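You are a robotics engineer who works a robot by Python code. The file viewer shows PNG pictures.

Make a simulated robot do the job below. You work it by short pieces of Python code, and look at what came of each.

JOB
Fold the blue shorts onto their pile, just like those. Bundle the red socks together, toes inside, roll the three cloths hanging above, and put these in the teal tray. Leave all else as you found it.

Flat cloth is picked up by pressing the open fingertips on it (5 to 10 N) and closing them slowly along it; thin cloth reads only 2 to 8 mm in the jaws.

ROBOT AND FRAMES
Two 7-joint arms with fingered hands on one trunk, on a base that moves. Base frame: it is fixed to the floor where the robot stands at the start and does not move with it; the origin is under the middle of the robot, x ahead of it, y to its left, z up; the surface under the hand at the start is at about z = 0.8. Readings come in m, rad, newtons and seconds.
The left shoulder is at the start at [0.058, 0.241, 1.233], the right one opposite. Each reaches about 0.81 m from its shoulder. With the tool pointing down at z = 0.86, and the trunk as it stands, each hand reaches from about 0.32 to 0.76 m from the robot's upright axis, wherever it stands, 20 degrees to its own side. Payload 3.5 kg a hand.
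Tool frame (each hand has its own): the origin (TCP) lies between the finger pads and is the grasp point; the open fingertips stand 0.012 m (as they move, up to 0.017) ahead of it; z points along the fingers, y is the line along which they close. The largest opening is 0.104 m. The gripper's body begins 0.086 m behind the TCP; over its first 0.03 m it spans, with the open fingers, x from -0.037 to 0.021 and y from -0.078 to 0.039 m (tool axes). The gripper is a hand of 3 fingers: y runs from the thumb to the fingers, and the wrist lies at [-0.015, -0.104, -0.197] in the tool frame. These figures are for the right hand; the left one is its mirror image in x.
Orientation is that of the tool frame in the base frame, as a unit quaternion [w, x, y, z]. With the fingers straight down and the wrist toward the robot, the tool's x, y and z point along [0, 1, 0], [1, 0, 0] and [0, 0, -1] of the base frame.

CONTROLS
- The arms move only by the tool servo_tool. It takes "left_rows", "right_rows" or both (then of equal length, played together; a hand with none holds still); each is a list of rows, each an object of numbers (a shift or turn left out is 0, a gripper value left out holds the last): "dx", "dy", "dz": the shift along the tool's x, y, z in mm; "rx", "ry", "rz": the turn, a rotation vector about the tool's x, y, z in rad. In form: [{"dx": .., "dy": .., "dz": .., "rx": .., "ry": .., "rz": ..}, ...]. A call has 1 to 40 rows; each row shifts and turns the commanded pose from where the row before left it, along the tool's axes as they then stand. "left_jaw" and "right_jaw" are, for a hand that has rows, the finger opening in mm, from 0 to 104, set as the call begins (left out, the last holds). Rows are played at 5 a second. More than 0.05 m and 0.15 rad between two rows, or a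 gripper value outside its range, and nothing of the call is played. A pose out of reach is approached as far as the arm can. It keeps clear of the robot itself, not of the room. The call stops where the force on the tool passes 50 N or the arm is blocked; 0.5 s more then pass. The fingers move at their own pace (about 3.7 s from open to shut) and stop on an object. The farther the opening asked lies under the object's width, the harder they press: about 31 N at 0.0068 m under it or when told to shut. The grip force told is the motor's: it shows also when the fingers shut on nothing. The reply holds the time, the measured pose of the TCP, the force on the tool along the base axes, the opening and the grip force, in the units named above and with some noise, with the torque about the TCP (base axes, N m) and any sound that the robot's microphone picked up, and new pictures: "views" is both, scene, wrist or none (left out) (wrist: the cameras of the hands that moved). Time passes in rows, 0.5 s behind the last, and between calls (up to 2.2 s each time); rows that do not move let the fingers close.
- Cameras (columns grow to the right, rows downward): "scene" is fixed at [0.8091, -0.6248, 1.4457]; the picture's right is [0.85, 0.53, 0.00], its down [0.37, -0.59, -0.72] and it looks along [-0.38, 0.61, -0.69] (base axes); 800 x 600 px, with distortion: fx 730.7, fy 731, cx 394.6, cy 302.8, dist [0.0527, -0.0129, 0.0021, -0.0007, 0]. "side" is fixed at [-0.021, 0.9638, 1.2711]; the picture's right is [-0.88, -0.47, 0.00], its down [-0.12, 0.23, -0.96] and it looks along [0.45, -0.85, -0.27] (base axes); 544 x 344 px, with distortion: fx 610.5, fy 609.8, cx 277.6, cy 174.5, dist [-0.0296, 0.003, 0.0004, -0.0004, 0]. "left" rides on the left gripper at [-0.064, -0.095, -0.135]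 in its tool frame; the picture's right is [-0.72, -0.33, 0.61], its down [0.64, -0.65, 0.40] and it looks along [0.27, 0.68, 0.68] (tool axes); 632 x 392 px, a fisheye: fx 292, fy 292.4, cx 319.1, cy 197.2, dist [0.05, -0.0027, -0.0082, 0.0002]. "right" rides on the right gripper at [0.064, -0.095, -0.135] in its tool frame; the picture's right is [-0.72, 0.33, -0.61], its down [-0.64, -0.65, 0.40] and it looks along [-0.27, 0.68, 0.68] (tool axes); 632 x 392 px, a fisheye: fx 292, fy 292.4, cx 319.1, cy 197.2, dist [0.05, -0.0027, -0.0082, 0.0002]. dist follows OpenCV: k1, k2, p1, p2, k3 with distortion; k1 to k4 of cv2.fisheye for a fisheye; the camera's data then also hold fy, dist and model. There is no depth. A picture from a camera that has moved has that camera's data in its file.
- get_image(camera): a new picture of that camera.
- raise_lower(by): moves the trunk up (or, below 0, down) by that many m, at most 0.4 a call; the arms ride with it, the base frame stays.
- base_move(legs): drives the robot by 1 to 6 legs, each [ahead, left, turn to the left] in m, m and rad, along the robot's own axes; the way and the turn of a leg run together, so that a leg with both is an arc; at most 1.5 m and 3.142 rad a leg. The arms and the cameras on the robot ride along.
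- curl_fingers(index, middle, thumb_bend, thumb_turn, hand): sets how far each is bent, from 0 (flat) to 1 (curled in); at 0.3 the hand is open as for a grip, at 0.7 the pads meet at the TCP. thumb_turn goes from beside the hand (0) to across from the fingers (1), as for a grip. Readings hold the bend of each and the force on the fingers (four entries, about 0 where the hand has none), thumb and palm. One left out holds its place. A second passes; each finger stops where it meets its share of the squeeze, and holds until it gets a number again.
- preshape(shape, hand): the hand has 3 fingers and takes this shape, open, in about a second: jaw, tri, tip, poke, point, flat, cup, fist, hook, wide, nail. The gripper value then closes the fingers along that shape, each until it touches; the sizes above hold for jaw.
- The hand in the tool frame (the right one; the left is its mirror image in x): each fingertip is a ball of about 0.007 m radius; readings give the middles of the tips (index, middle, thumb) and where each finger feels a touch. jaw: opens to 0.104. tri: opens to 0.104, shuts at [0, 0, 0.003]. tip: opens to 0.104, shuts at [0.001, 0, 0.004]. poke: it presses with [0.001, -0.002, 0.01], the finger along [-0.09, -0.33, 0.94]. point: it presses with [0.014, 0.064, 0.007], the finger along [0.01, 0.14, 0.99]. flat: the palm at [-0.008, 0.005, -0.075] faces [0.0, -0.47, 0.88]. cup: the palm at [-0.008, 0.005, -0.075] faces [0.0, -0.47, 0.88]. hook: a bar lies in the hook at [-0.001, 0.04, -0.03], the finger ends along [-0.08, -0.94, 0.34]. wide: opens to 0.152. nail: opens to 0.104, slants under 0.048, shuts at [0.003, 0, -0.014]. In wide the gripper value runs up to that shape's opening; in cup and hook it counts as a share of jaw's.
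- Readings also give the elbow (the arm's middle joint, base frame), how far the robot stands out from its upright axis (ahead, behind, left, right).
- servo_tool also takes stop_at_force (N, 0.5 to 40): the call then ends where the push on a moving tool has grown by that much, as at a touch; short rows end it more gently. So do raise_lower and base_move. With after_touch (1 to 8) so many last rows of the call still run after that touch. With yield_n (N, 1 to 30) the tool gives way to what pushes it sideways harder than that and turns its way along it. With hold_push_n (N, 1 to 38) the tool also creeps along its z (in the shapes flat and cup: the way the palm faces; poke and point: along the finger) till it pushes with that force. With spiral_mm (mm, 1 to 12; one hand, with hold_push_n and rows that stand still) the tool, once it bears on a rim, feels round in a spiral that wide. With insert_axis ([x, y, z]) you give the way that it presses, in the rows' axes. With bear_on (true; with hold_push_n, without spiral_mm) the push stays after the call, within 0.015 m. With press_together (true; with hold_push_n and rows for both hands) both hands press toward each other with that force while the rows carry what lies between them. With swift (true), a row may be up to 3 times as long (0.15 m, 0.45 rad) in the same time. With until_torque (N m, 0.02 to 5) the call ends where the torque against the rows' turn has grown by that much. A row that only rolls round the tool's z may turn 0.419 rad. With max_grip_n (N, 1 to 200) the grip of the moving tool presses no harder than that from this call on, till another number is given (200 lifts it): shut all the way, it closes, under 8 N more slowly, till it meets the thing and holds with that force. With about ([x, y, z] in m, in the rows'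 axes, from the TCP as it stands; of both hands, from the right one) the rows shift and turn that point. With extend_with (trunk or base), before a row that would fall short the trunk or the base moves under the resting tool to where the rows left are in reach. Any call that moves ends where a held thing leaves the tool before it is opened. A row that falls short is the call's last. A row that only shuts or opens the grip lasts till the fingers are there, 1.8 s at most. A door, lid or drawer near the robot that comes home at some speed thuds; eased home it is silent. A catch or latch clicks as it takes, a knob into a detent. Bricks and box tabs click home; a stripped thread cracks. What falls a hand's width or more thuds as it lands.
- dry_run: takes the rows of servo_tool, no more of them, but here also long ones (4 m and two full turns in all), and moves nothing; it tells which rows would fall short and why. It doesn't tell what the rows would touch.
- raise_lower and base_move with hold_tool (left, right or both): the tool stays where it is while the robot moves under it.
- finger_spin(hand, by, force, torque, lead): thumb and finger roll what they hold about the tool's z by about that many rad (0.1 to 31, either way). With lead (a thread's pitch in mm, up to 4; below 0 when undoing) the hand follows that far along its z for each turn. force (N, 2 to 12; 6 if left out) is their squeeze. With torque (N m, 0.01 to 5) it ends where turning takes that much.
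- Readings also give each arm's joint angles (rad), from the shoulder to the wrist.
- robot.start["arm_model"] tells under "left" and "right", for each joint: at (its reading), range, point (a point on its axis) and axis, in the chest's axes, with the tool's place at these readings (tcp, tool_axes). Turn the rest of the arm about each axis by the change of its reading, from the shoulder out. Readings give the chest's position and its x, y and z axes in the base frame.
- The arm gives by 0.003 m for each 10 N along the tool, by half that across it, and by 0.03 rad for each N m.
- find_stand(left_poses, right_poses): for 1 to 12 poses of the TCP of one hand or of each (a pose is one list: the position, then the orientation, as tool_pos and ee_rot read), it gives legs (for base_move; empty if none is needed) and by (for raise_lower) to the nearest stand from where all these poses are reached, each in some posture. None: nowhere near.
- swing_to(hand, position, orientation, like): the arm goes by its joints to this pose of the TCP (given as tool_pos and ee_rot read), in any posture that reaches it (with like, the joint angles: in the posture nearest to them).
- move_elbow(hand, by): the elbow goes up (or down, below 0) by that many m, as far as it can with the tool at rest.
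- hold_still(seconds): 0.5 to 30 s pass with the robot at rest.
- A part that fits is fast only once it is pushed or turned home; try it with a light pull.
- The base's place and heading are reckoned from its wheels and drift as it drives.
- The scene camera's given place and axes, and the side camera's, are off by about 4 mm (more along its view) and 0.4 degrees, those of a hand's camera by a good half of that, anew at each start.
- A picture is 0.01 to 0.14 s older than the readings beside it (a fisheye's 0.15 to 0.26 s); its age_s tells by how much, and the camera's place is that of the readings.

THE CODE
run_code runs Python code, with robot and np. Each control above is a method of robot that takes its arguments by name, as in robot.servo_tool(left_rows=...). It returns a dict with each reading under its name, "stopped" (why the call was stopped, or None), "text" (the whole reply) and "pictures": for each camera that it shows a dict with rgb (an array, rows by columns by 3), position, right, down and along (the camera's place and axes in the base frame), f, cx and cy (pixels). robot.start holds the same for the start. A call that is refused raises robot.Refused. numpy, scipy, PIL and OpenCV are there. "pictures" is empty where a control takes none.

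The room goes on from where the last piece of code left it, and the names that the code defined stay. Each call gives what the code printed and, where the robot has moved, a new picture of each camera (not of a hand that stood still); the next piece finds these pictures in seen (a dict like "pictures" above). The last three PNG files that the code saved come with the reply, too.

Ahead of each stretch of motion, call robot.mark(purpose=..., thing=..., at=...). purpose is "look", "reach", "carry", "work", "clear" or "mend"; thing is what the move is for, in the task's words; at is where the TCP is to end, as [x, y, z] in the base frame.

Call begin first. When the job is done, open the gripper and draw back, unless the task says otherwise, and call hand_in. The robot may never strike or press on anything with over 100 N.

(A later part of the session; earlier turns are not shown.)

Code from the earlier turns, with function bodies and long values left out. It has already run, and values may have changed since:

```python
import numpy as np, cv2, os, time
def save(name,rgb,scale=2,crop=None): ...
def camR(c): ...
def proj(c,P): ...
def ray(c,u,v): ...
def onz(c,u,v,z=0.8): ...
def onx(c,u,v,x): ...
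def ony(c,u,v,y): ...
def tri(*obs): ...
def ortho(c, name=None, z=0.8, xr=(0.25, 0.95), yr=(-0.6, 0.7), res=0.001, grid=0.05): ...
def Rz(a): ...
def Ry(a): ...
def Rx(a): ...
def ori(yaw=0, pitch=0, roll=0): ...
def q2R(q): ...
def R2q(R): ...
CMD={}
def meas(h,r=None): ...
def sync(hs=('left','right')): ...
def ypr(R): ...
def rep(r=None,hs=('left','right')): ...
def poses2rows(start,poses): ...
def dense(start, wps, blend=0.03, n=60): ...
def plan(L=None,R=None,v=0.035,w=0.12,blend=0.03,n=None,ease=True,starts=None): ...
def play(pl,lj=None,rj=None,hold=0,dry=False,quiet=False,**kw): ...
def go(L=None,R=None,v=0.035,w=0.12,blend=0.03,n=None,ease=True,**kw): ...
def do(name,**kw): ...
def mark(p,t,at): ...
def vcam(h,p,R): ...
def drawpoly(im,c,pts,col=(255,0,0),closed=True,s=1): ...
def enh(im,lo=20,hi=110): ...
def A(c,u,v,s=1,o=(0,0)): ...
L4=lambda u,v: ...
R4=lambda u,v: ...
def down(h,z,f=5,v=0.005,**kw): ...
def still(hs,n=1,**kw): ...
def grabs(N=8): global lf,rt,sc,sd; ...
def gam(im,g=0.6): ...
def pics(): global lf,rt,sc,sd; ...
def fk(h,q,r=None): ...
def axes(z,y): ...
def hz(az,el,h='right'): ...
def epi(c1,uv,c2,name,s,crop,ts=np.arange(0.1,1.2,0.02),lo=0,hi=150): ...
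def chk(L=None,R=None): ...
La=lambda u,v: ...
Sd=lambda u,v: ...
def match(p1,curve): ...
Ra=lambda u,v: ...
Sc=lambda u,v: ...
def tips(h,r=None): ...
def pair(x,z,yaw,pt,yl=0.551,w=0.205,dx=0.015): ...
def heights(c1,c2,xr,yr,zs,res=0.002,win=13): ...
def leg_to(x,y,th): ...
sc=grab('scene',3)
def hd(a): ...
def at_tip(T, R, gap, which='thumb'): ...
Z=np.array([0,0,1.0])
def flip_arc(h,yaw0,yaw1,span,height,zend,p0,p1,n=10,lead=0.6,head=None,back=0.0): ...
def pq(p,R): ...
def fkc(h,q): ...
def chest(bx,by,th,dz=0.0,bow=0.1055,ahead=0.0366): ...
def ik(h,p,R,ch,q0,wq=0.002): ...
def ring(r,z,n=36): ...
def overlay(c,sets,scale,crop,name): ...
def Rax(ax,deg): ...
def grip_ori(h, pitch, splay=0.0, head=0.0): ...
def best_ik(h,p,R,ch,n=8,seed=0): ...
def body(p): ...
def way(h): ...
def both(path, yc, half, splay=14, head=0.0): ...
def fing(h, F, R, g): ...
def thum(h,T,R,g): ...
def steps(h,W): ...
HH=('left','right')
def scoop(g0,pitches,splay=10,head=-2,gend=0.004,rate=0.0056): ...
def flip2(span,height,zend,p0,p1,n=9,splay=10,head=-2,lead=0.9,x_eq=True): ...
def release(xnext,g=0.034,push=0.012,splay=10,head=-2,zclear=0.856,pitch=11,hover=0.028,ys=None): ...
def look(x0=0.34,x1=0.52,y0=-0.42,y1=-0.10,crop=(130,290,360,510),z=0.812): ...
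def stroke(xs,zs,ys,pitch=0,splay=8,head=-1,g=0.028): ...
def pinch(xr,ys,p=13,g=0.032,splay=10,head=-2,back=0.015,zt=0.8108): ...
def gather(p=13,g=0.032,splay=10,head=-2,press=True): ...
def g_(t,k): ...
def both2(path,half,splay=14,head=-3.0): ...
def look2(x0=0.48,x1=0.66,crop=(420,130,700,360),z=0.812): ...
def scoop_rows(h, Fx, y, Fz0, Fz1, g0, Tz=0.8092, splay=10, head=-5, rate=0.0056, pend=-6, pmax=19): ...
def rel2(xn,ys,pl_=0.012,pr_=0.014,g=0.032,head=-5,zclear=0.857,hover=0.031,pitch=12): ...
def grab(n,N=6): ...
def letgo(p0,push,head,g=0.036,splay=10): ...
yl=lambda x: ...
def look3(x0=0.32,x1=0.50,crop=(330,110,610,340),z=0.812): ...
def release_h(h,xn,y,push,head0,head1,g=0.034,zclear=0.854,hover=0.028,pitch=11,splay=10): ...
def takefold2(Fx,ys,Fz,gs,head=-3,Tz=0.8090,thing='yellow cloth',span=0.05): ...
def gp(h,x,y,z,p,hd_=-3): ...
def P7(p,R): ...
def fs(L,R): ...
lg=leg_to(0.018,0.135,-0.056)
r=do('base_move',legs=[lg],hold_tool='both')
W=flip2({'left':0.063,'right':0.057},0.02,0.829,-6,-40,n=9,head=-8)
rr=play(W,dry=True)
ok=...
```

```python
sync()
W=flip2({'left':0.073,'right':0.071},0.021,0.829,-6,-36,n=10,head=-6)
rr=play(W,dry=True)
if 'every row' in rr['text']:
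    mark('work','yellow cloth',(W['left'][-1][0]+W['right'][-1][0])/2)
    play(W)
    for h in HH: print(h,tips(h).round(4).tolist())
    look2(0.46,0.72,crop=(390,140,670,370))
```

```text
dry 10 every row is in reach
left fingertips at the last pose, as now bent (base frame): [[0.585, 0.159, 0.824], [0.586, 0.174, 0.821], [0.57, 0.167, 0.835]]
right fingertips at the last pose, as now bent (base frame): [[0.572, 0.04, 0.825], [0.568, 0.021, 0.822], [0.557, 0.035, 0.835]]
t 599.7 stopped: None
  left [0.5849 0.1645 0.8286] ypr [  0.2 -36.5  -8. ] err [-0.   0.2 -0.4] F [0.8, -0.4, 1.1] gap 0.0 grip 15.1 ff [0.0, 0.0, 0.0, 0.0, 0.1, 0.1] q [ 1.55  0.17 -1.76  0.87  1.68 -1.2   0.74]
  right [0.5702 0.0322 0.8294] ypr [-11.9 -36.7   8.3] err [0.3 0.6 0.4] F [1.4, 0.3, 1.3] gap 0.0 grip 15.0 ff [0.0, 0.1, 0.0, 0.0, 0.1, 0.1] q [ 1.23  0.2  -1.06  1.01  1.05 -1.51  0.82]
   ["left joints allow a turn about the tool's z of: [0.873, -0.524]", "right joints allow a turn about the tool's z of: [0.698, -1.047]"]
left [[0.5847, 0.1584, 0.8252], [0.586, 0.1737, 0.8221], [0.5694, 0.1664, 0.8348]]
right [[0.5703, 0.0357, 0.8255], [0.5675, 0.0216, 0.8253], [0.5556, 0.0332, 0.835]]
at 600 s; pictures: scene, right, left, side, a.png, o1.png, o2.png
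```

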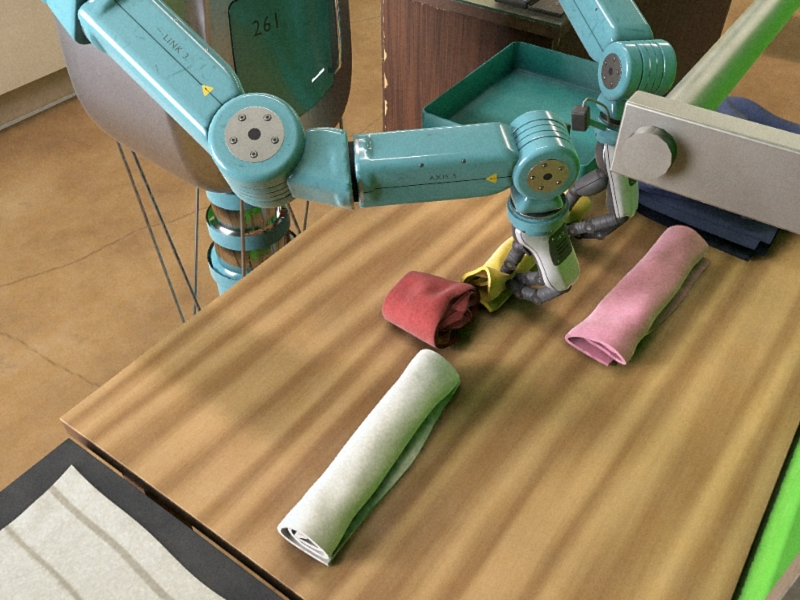

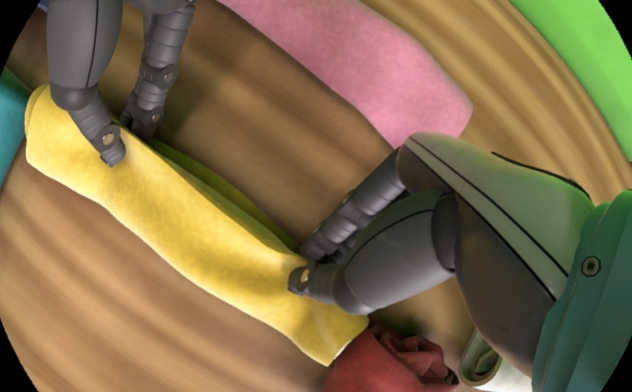

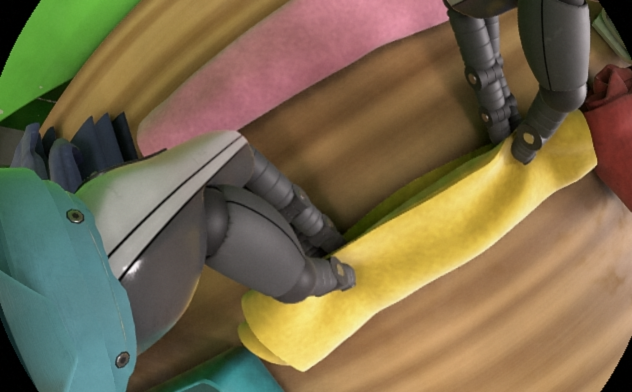

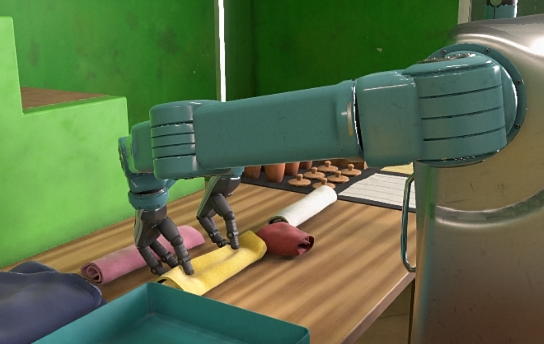

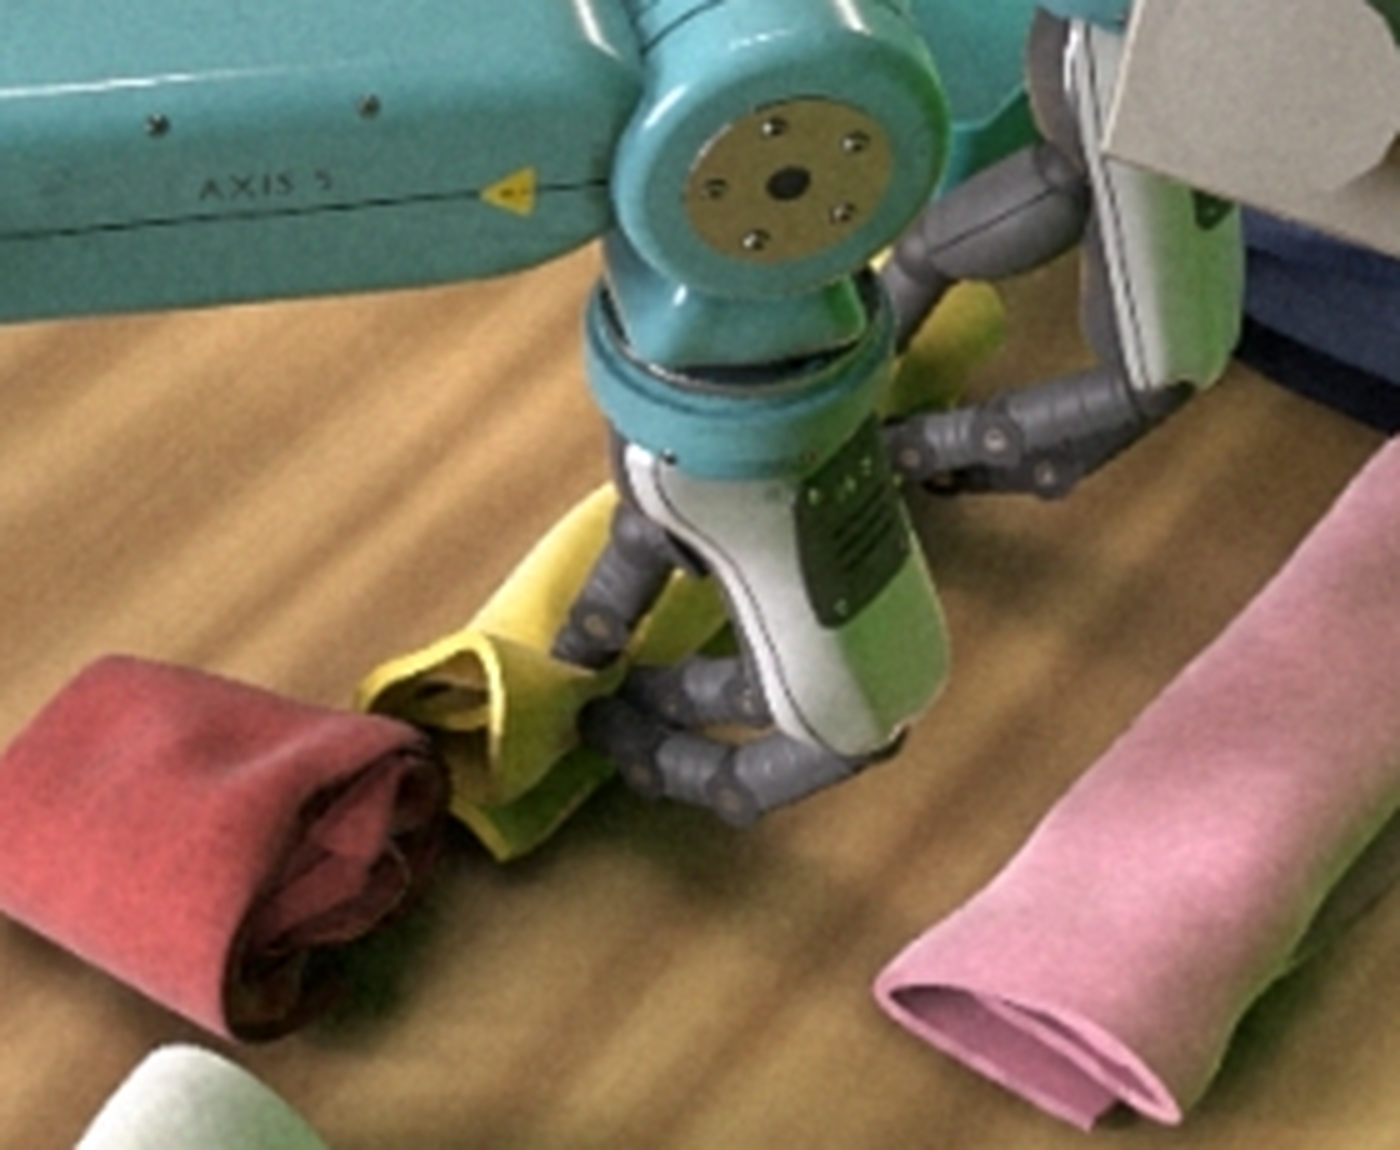

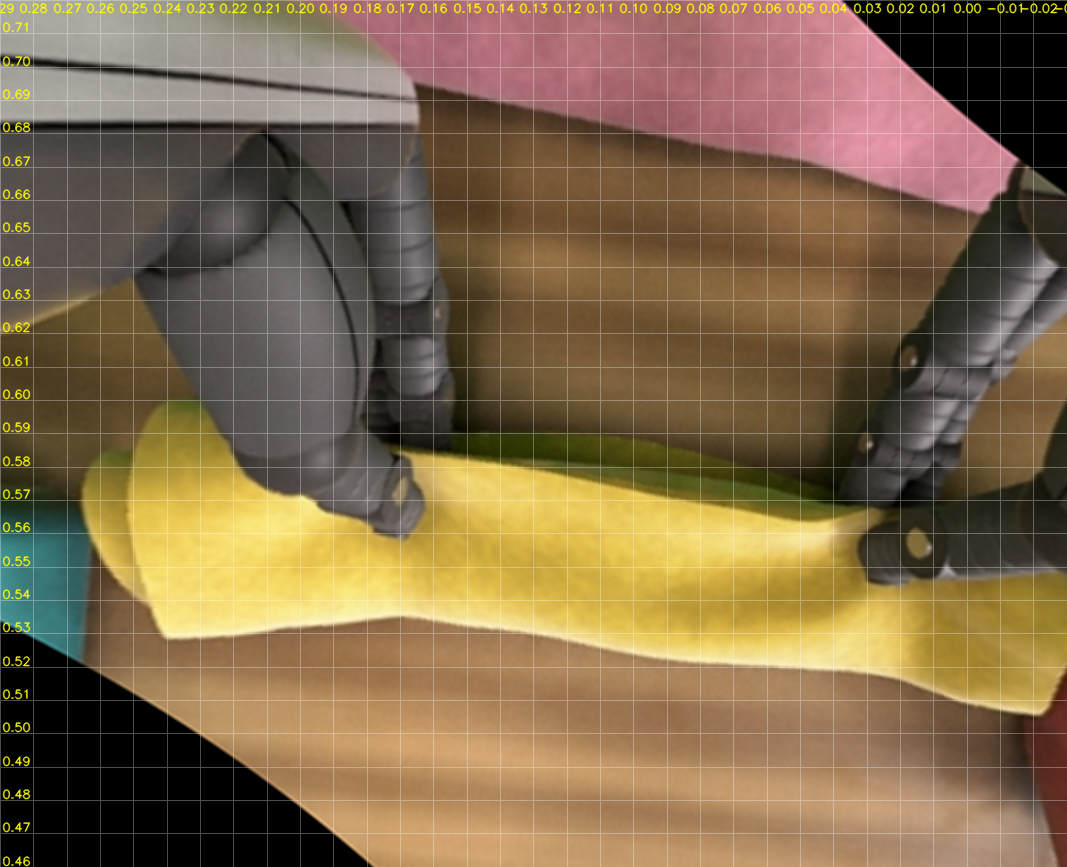

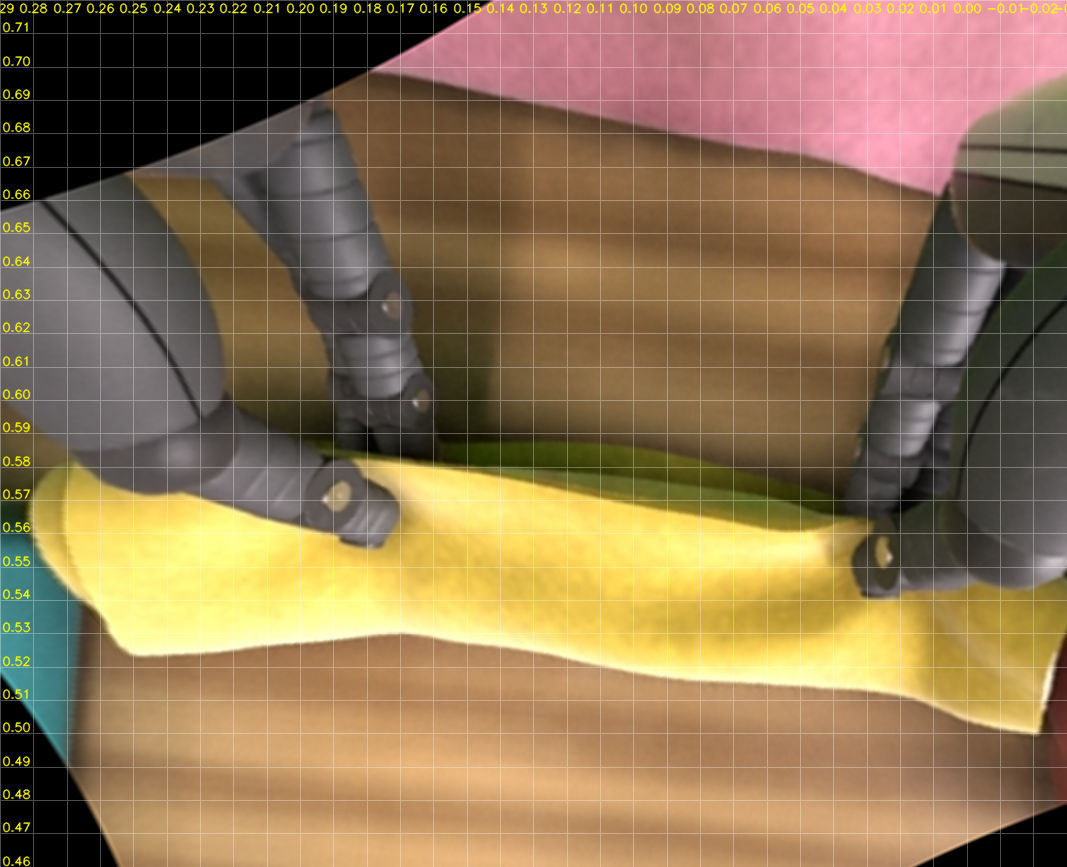

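```python
sc0=robot.start['pictures']['scene']; sd0=robot.start['pictures']['side']
print(sc0.keys())
c0=dict(sc); c0['rgb']=sc0['rgb']
ortho(c0,'o1.png',z=0.855,xr=(0.24,0.66),yr=(0.22,0.68),res=0.0005,grid=0.02)
ortho(c0,'o2.png',z=0.804,xr=(0.24,0.66),yr=(0.22,0.68),res=0.0005,grid=0.02)
save('a.png',sc0['rgb'],4,(400,20,700,220))
```

```text
dict_keys(['position', 'right', 'down', 'along', 'f', 'cx', 'cy', 'fy', 'dist', 'model', 'age_s', 'rgb'])
at 600 s; pictures: o1.png, o2.png, a.png
```

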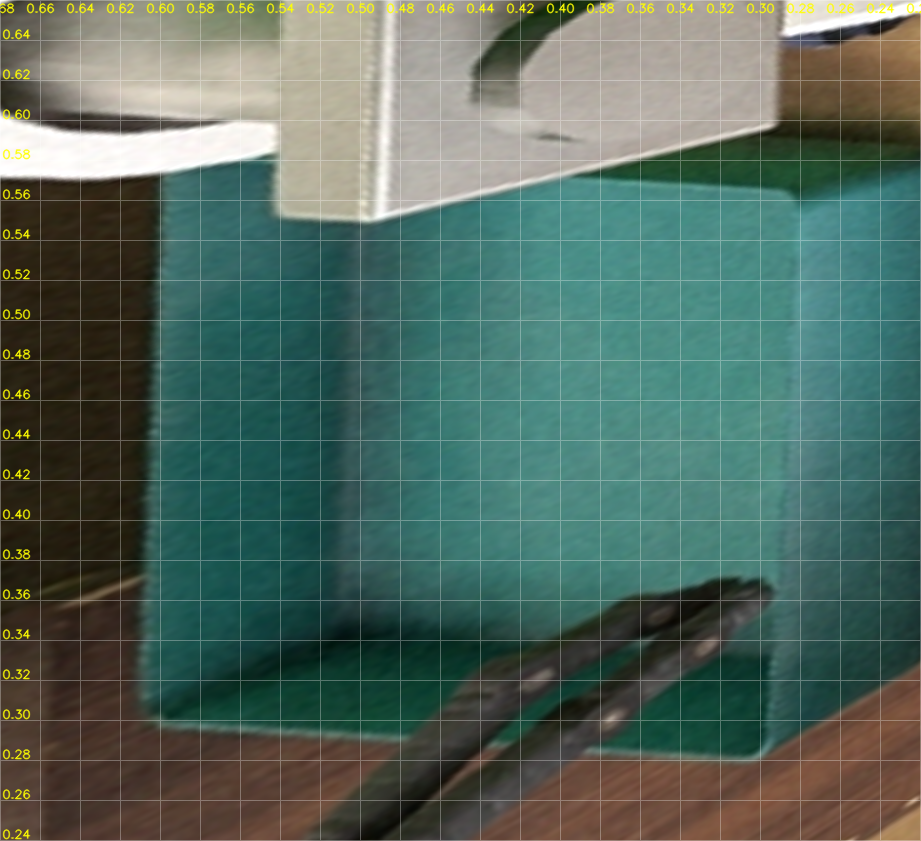

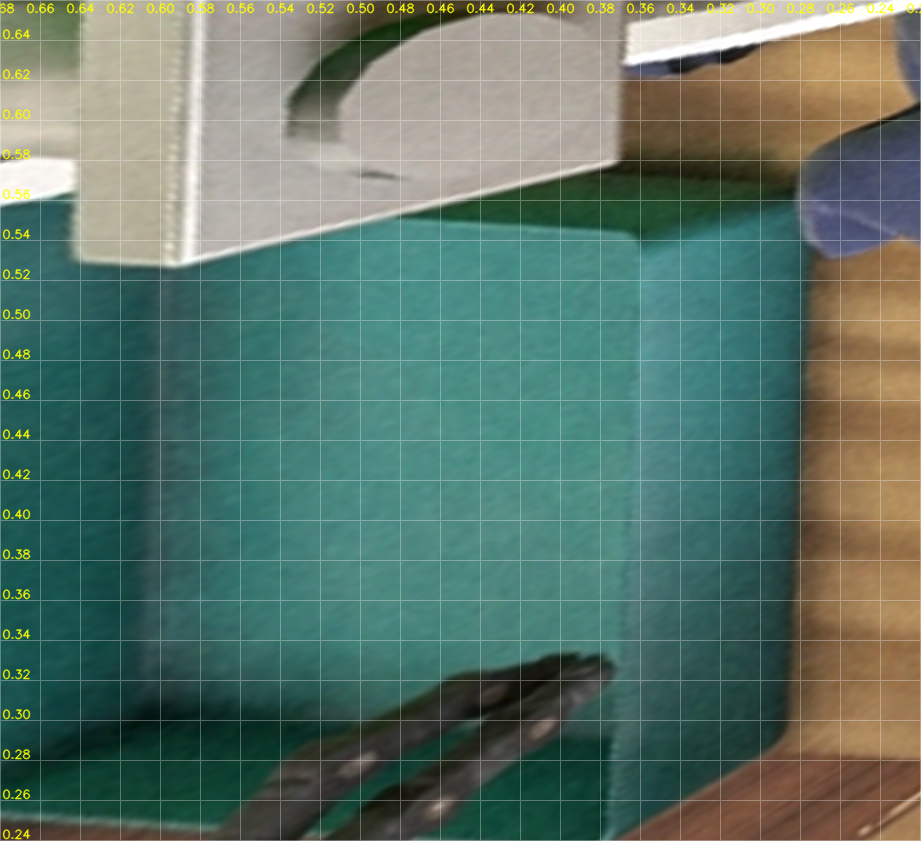

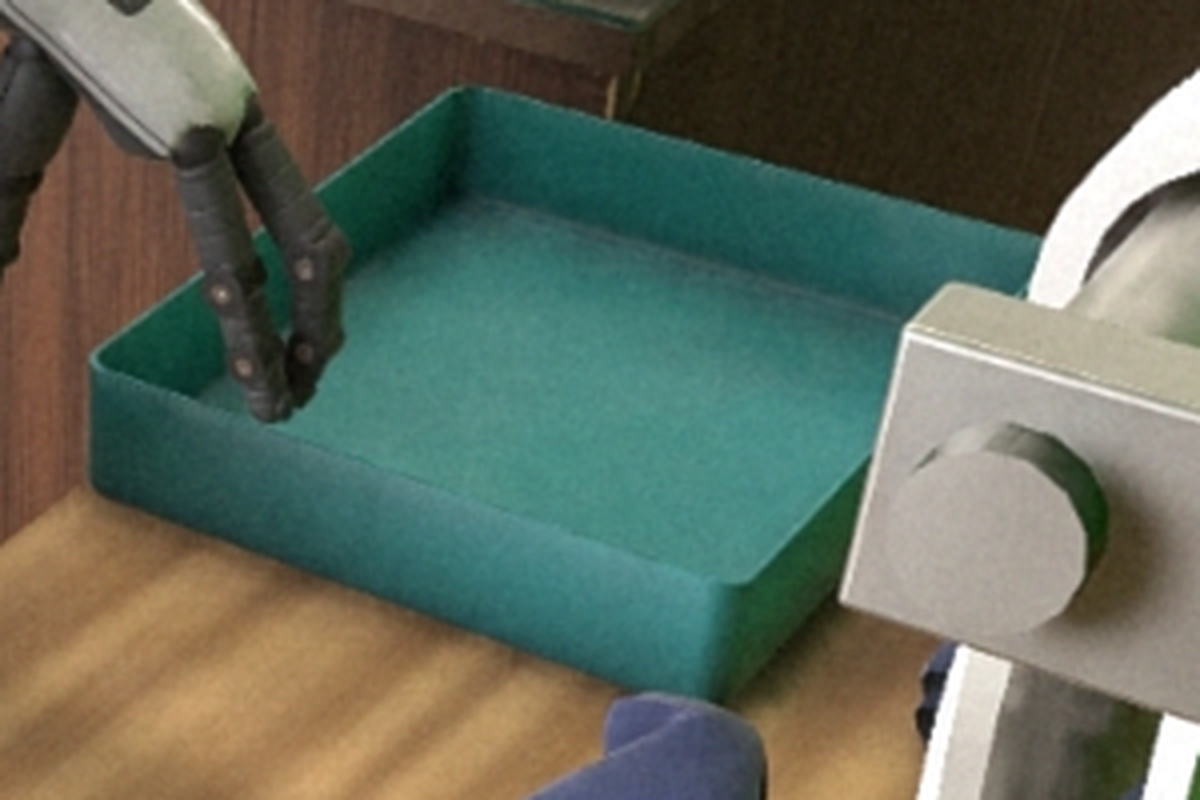

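```python
def rel3(xn,ys,p0,push,g,head,zclear=0.862,zend=0.848,pitch=3,m=11):
    sync(); W=letgo(p0,push,head,g=g)
    for h in HH:
        T0=tips(h)[2]; pu=push[h] if isinstance(push,dict) else push
        T1=T0+hd(head)*pu+Z*0.007; T2=np.array([xn[h],ys[h],zend]); pa=min(0,p0+35)
        for k in range(1,m+1):
            s=k/m; f=s*s*(3-2*s)
            T=T1*(1-f)+T2*f
            T[2]=np.interp(s,[0,0.1,0.22,0.4,0.7,1],[T1[2],zclear-0.008,zclear-0.001,zclear+0.001,zclear-0.003,zend])
            W[h].append(thum(h,T,grip_ori(h,pa+(pitch-pa)*s,10,head),min(g,0.027+0.0056*k)))
    return W
W=rel3({'left':0.505,'right':0.490},{'left':0.183,'right':0.045},-36,{'left':0.013,'right':0.015},0.082,-6)
for h in HH: print(h,[np.round(p,3).tolist() for p,R in W[h]])
rr=play(W,dry=True)
if 'every row' in rr['text']:
    mark('reach','yellow cloth',(W['left'][-1][0]+W['right'][-1][0])/2)
    play(W,lj=82,rj=82)
    for h in HH: print(h,tips(h).round(4).tolist())
    look2(0.46,0.72,crop=(390,140,670,370))
```

```text
left [[0.58, 0.166, 0.833], [0.583, 0.166, 0.833], [0.588, 0.165, 0.832], [0.593, 0.165, 0.833], [0.597, 0.164, 0.834], [0.601, 0.164, 0.836], [0.604, 0.163, 0.844], [0.605, 0.163, 0.856], [0.603, 0.164, 0.862], [0.598, 0.166, 0.865], [0.592, 0.168, 0.866], [0.584, 0.17, 0.866], [0.576, 0.172, 0.865], [0.569, 0.174, 0.864], [0.563, 0.176, 0.862], [0.558, 0.177, 0.859], [0.555, 0.178, 0.857], [0.554, 0.178, 0.854]]
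right [[0.567, 0.032, 0.833], [0.57, 0.031, 0.833], [0.575, 0.031, 0.833], [0.58, 0.03, 0.833], [0.585, 0.03, 0.834], [0.59, 0.029, 0.836], [0.592, 0.029, 0.845], [0.593, 0.029, 0.856], [0.59, 0.029, 0.862], [0.585, 0.03, 0.865], [0.579, 0.032, 0.866], [0.571, 0.033, 0.866], [0.563, 0.035, 0.865], [0.555, 0.036, 0.864], [0.548, 0.037, 0.862], [0.543, 0.038, 0.859], [0.54, 0.039, 0.857], [0.538, 0.039, 0.854]]
dry 18 every row is in reach
left fingertips at the last pose, as now bent (base frame): [[0.555, 0.173, 0.85], [0.559, 0.188, 0.849], [0.537, 0.181, 0.848]]
right fingertips at the last pose, as now bent (base frame): [[0.541, 0.042, 0.85], [0.539, 0.029, 0.848], [0.524, 0.04, 0.848]]
t 606.1 stopped: None
  left [0.5536 0.1785 0.8535] ypr [ -6.6   2.8 -10. ] err [ 0.   0.1 -0. ] F [0.6, 0.3, 0.1] gap 0.0821 grip 0.1 ff [0.1, 0.0, 0.0, 0.0, 0.0, 0.0] q [ 1.65  0.56 -1.94  1.89  0.6  -1.    1.75]
  right [0.5387 0.0389 0.8527] ypr [-5.5  3.1  9.7] err [ 0.2 -0.5 -0.8] F [0.3, 0.0, 0.7] gap 0.0833 grip 0.1 ff [0.0, 0.0, 0.0, 0.0, 0.0, 0.1] q [ 1.03  0.51 -1.22  1.92  0.37 -1.4   1.36]
   ["left joints allow a turn about the tool's z of: [1.047, -2.269]", "right joints allow a turn about the tool's z of: [1.92, -3.665]"]
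left [[0.6004, 0.1666, 0.8528], [0.6024, 0.1833, 0.8497], [0.5051, 0.1827, 0.8482]]
right [[0.5862, 0.0407, 0.8522], [0.5862, 0.0246, 0.8494], [0.4903, 0.0445, 0.847]]
at 606 s; pictures: scene, right, left, side, a.png, o1.png, o2.png
```

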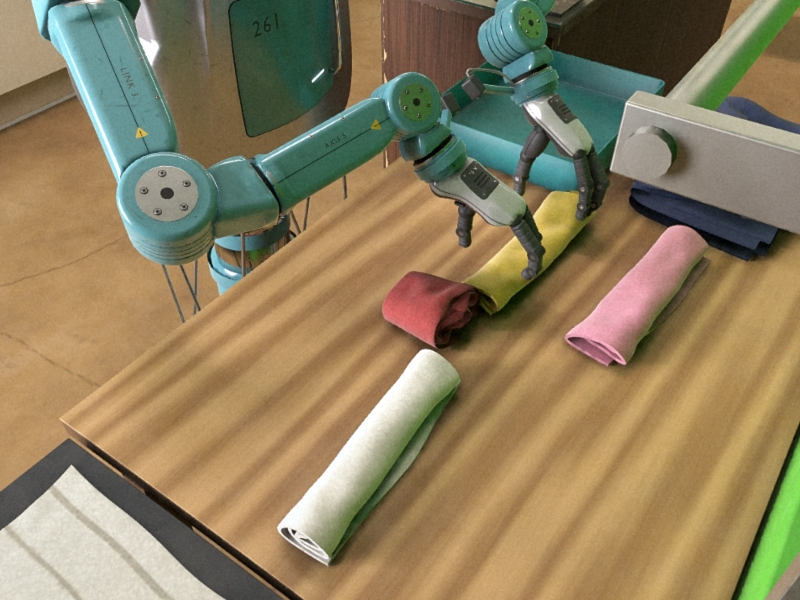

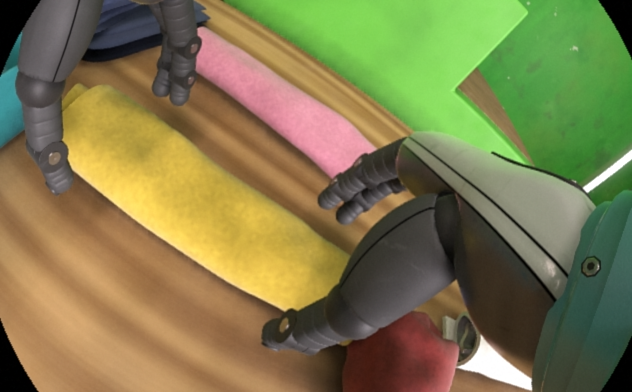

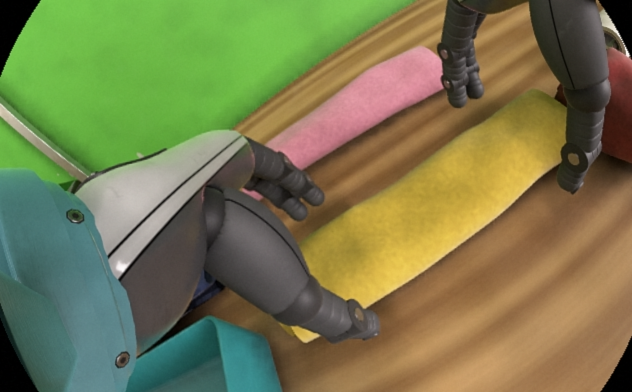

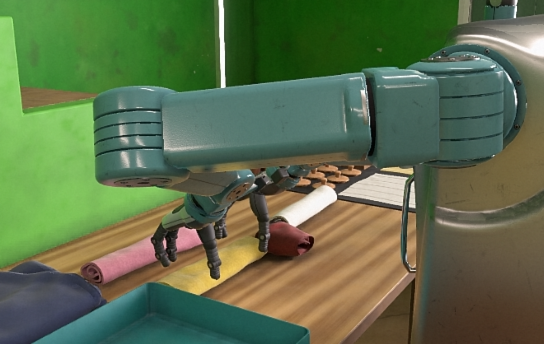

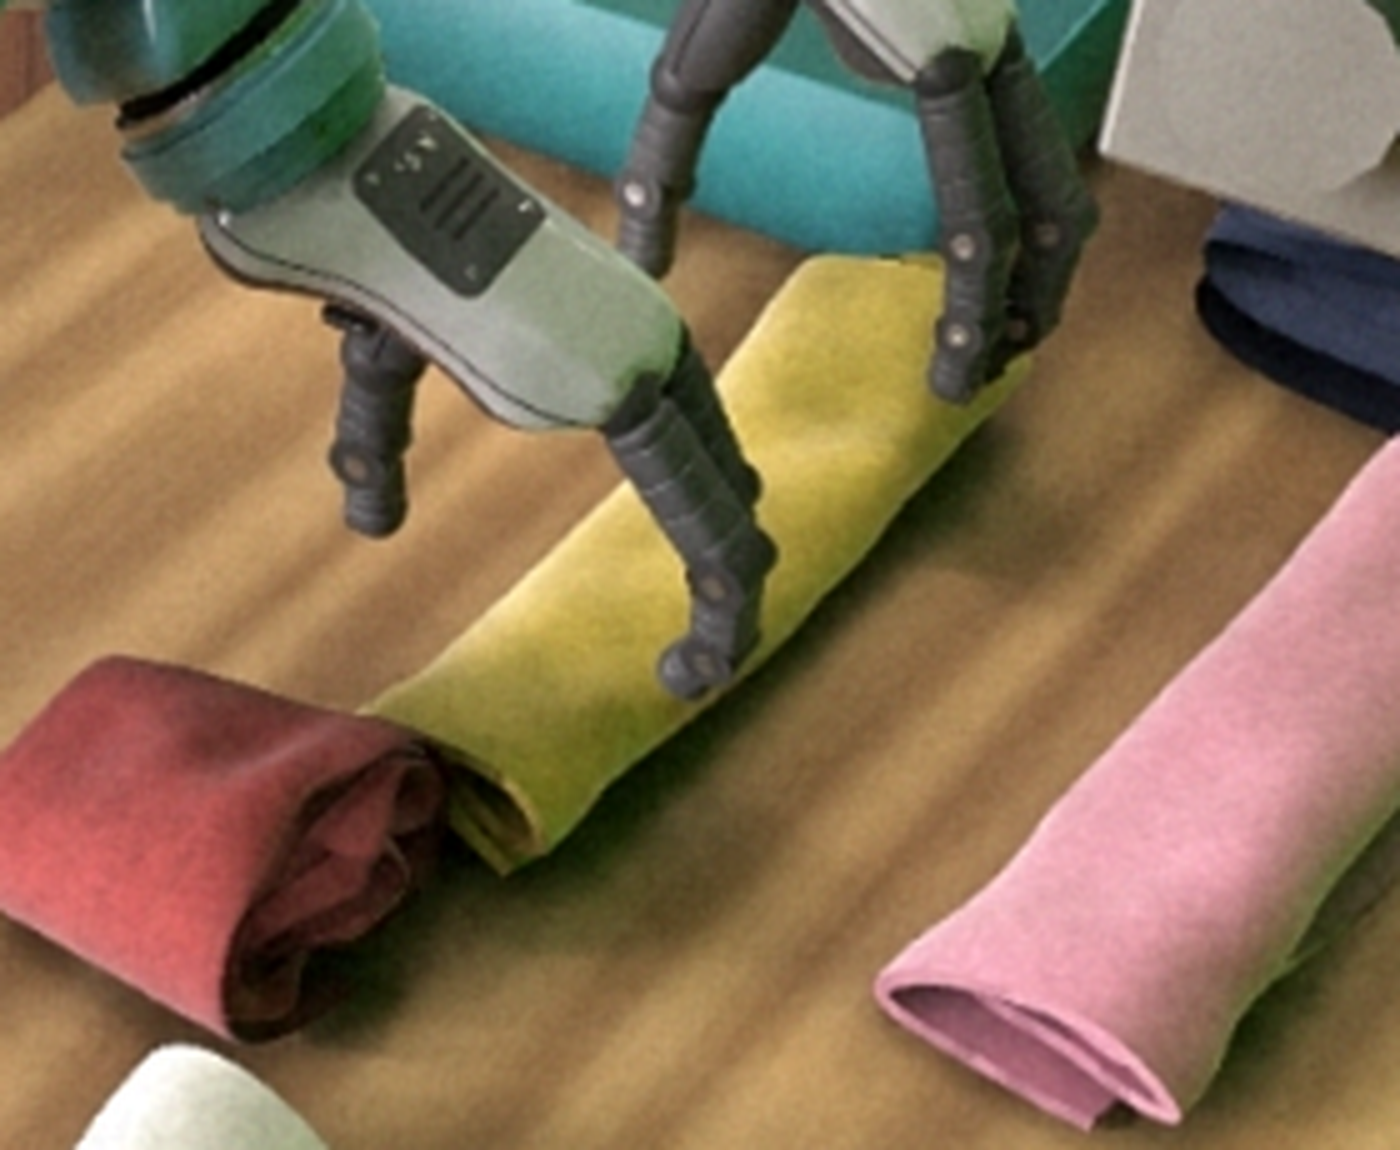

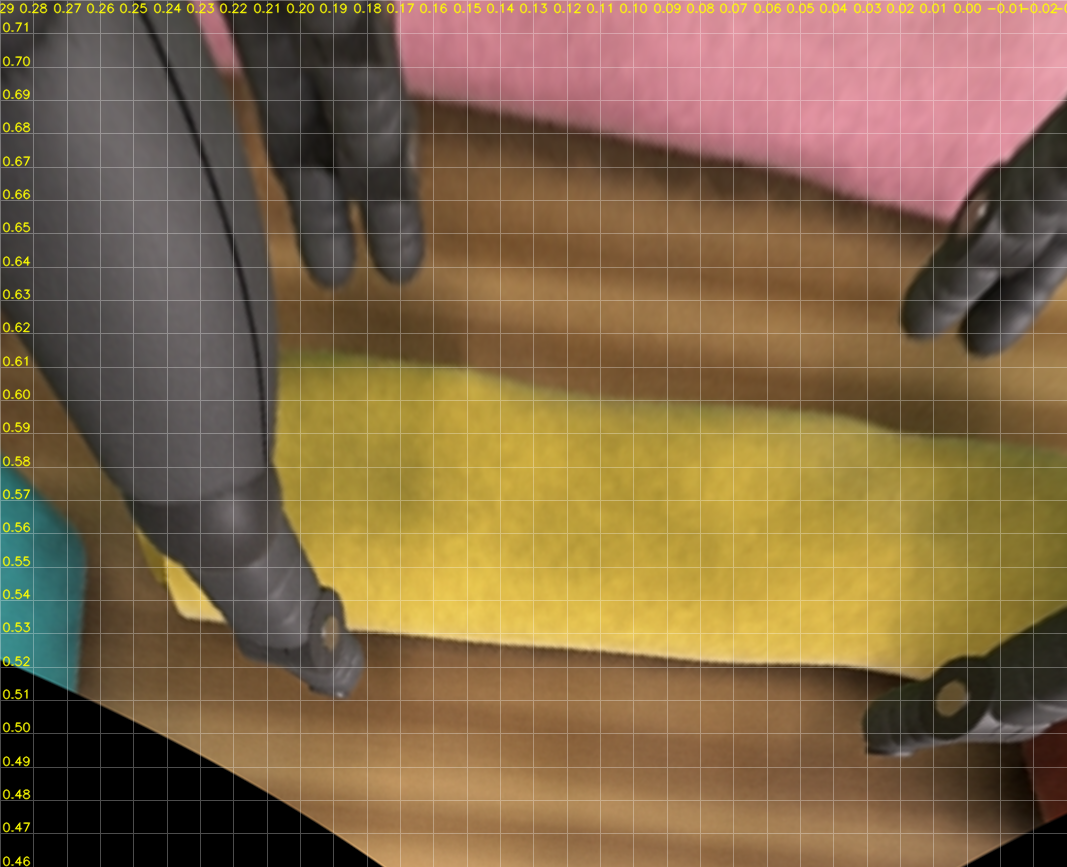

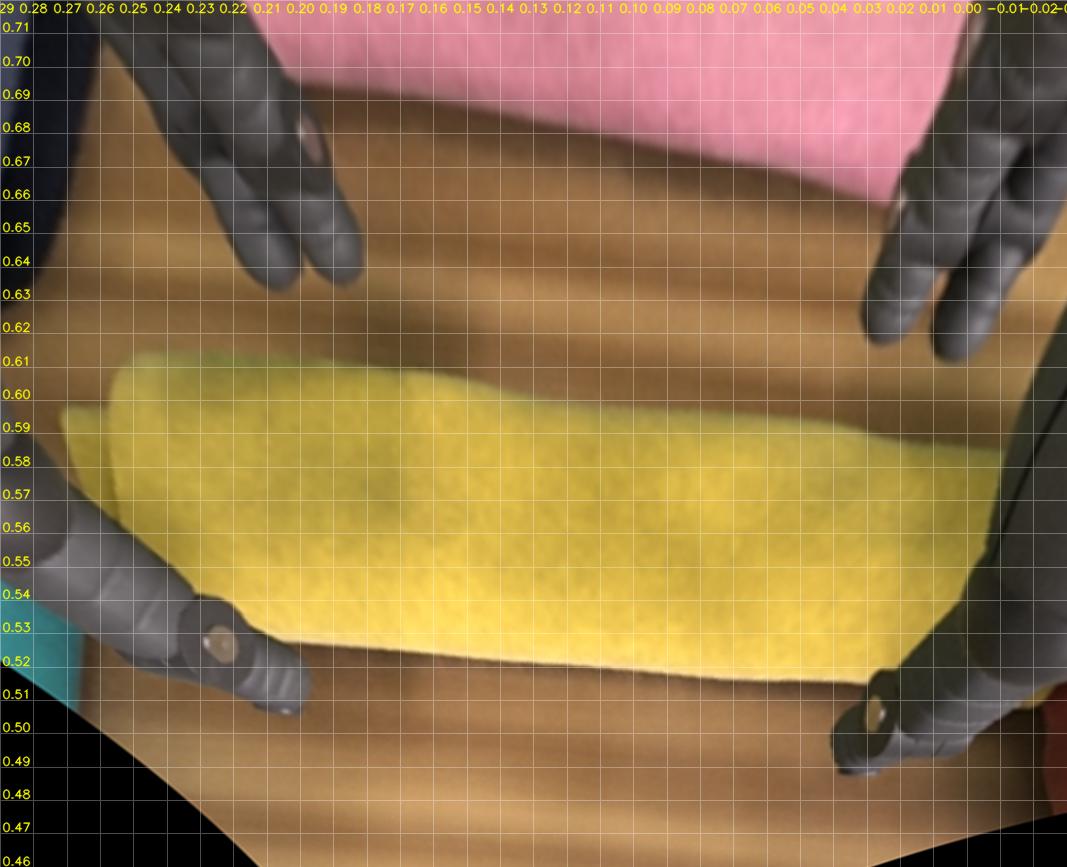

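```python
def enc_rows(h,Fx,y,g0,g1,head,share=0.3,Tz=0.8092,p0=2,p1=3,rate=0.0056):
    # fingers in front of the roll, thumb behind it; the thumb does most of the closing
    u_=hd(head); W=[]; n=int(np.ceil((g0-g1)/rate+0.2))
    T0=np.array([Fx,y,Tz])-u_*(g0+0.015)
    for k in range(n+1):
        g=g0 if k==0 else max(g1,g0-rate*(k-0.2)); s=(g0-g)/(g0-g1)
        W.append(thum(h,T0+u_*(g0-g)*(1-share),grip_ori(h,p0+(p1-p0)*s,10,head),g))
    return W
def takeroll(Fx,ys,g0,g1,head,thing,share=0.3,p0=2,p1=4,v=0.012):
    sync(); S={h:enc_rows(h,Fx[h],ys[h],g0,g1,head,share=share,p0=p0,p1=p1) for h in HH}; wp={}
    for h in HH:
        p,R=S[h][0]; wp[h]=[(p+Z*max(0.01,min(0.028,CMD[h][0][2]-p[2]-0.006)),R),(p,R)]
    pl=plan(L=wp['left'],R=wp['right'],v=v,blend=0.008)
    rr=play({h:pl[h]+S[h][1:] for h in HH},dry=True)
    assert 'every row' in rr['text']
    mark('reach',thing,(S['left'][-1][0]+S['right'][-1][0])/2)
    play(pl,lj=g0*1000,rj=g0*1000)
    for h in HH: print(h,tips(h).round(4).tolist())
    play({h:S[h][1:] for h in HH},lj=g1*1000,rj=g1*1000)
    for h in HH: 
        t=tips(h); print(h,t.round(4).tolist(), round(np.linalg.norm(t[:2].mean(0)-t[2]),4))
takeroll({'left':0.614,'right':0.597},{'left':0.172,'right':0.036},0.082,0.024,-6,'yellow cloth')
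look2(0.48,0.72,crop=(390,140,670,370))
```

```text
dry 16 every row is in reach
left fingertips at the last pose, as now bent (base frame): [[0.625, 0.165, 0.814], [0.627, 0.182, 0.811], [0.529, 0.181, 0.807]]
right fingertips at the last pose, as now bent (base frame): [[0.609, 0.041, 0.814], [0.607, 0.024, 0.811], [0.512, 0.045, 0.807]]
t 607.6 stopped: None
  left [0.5663 0.1778 0.8137] ypr [-6.5  2.3 -9.6] err [ 0.1  0.3 -0.2] F [0.5, -0.2, 0.7] gap 0.0821 grip 0.1 ff [0.0, 0.0, 0.0, 0.0, 0.1, 0.1] q [ 1.57  0.51 -1.97  1.76  0.55 -0.93  1.76]
  right [0.5489 0.0404 0.8136] ypr [-5.7  2.2 10.1] err [-0.2 -0.1 -0.3] F [0.1, -0.5, 1.0] gap 0.0833 grip 0.0 ff [0.1, 0.0, 0.1, 0.0, 0.0, 0.0] q [ 0.98  0.48 -1.23  1.79  0.33 -1.28  1.34]
   ["left joints allow a turn about the tool's z of: [2.269, -2.269]", "right joints allow a turn about the tool's z of: [2.269, -1.047]"]
left [[0.6131, 0.166, 0.8126], [0.6151, 0.1827, 0.8096], [0.5177, 0.1819, 0.8088]]
right [[0.5964, 0.0422, 0.8124], [0.5963, 0.0261, 0.8094], [0.5004, 0.0461, 0.8087]]
t 610.2 stopped: None
  left [0.5775 0.1766 0.8142] ypr [ -6.9   4.4 -10. ] err [-0.1  0.3  0.7] F [0.3, 0.4, 1.2] gap 0.0129 grip 1.2 ff [0.0, 0.0, 0.1, 0.1, 0.0, 0.0] q [ 1.55  0.5  -1.96  1.73  0.5  -0.91  1.76]
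  right [0.5597 0.0396 0.8142] ypr [-5.3  4.  10.2] err [-0.8  0.3  0.7] F [-0.5, 0.4, 1.0] gap 0.0166 grip 1.0 ff [0.0, 0.1, 0.0, 0.0, 0.0, 0.0] q [ 0.98  0.47 -1.23  1.76  0.3  -1.25  1.34]
   ["left joints allow a turn about the tool's z of: [2.269, -2.269]", "right joints allow a turn about the tool's z of: [2.269, -0.873]"]
left [[0.5878, 0.1692, 0.8114], [0.5915, 0.1853, 0.8097], [0.5593, 0.1773, 0.8105]] 0.0303
right [[0.5709, 0.0434, 0.8127], [0.5709, 0.0285, 0.8097], [0.5421, 0.0435, 0.8104]] 0.0298
at 610 s; pictures: scene, right, left, side, a.png, o1.png, o2.png
```

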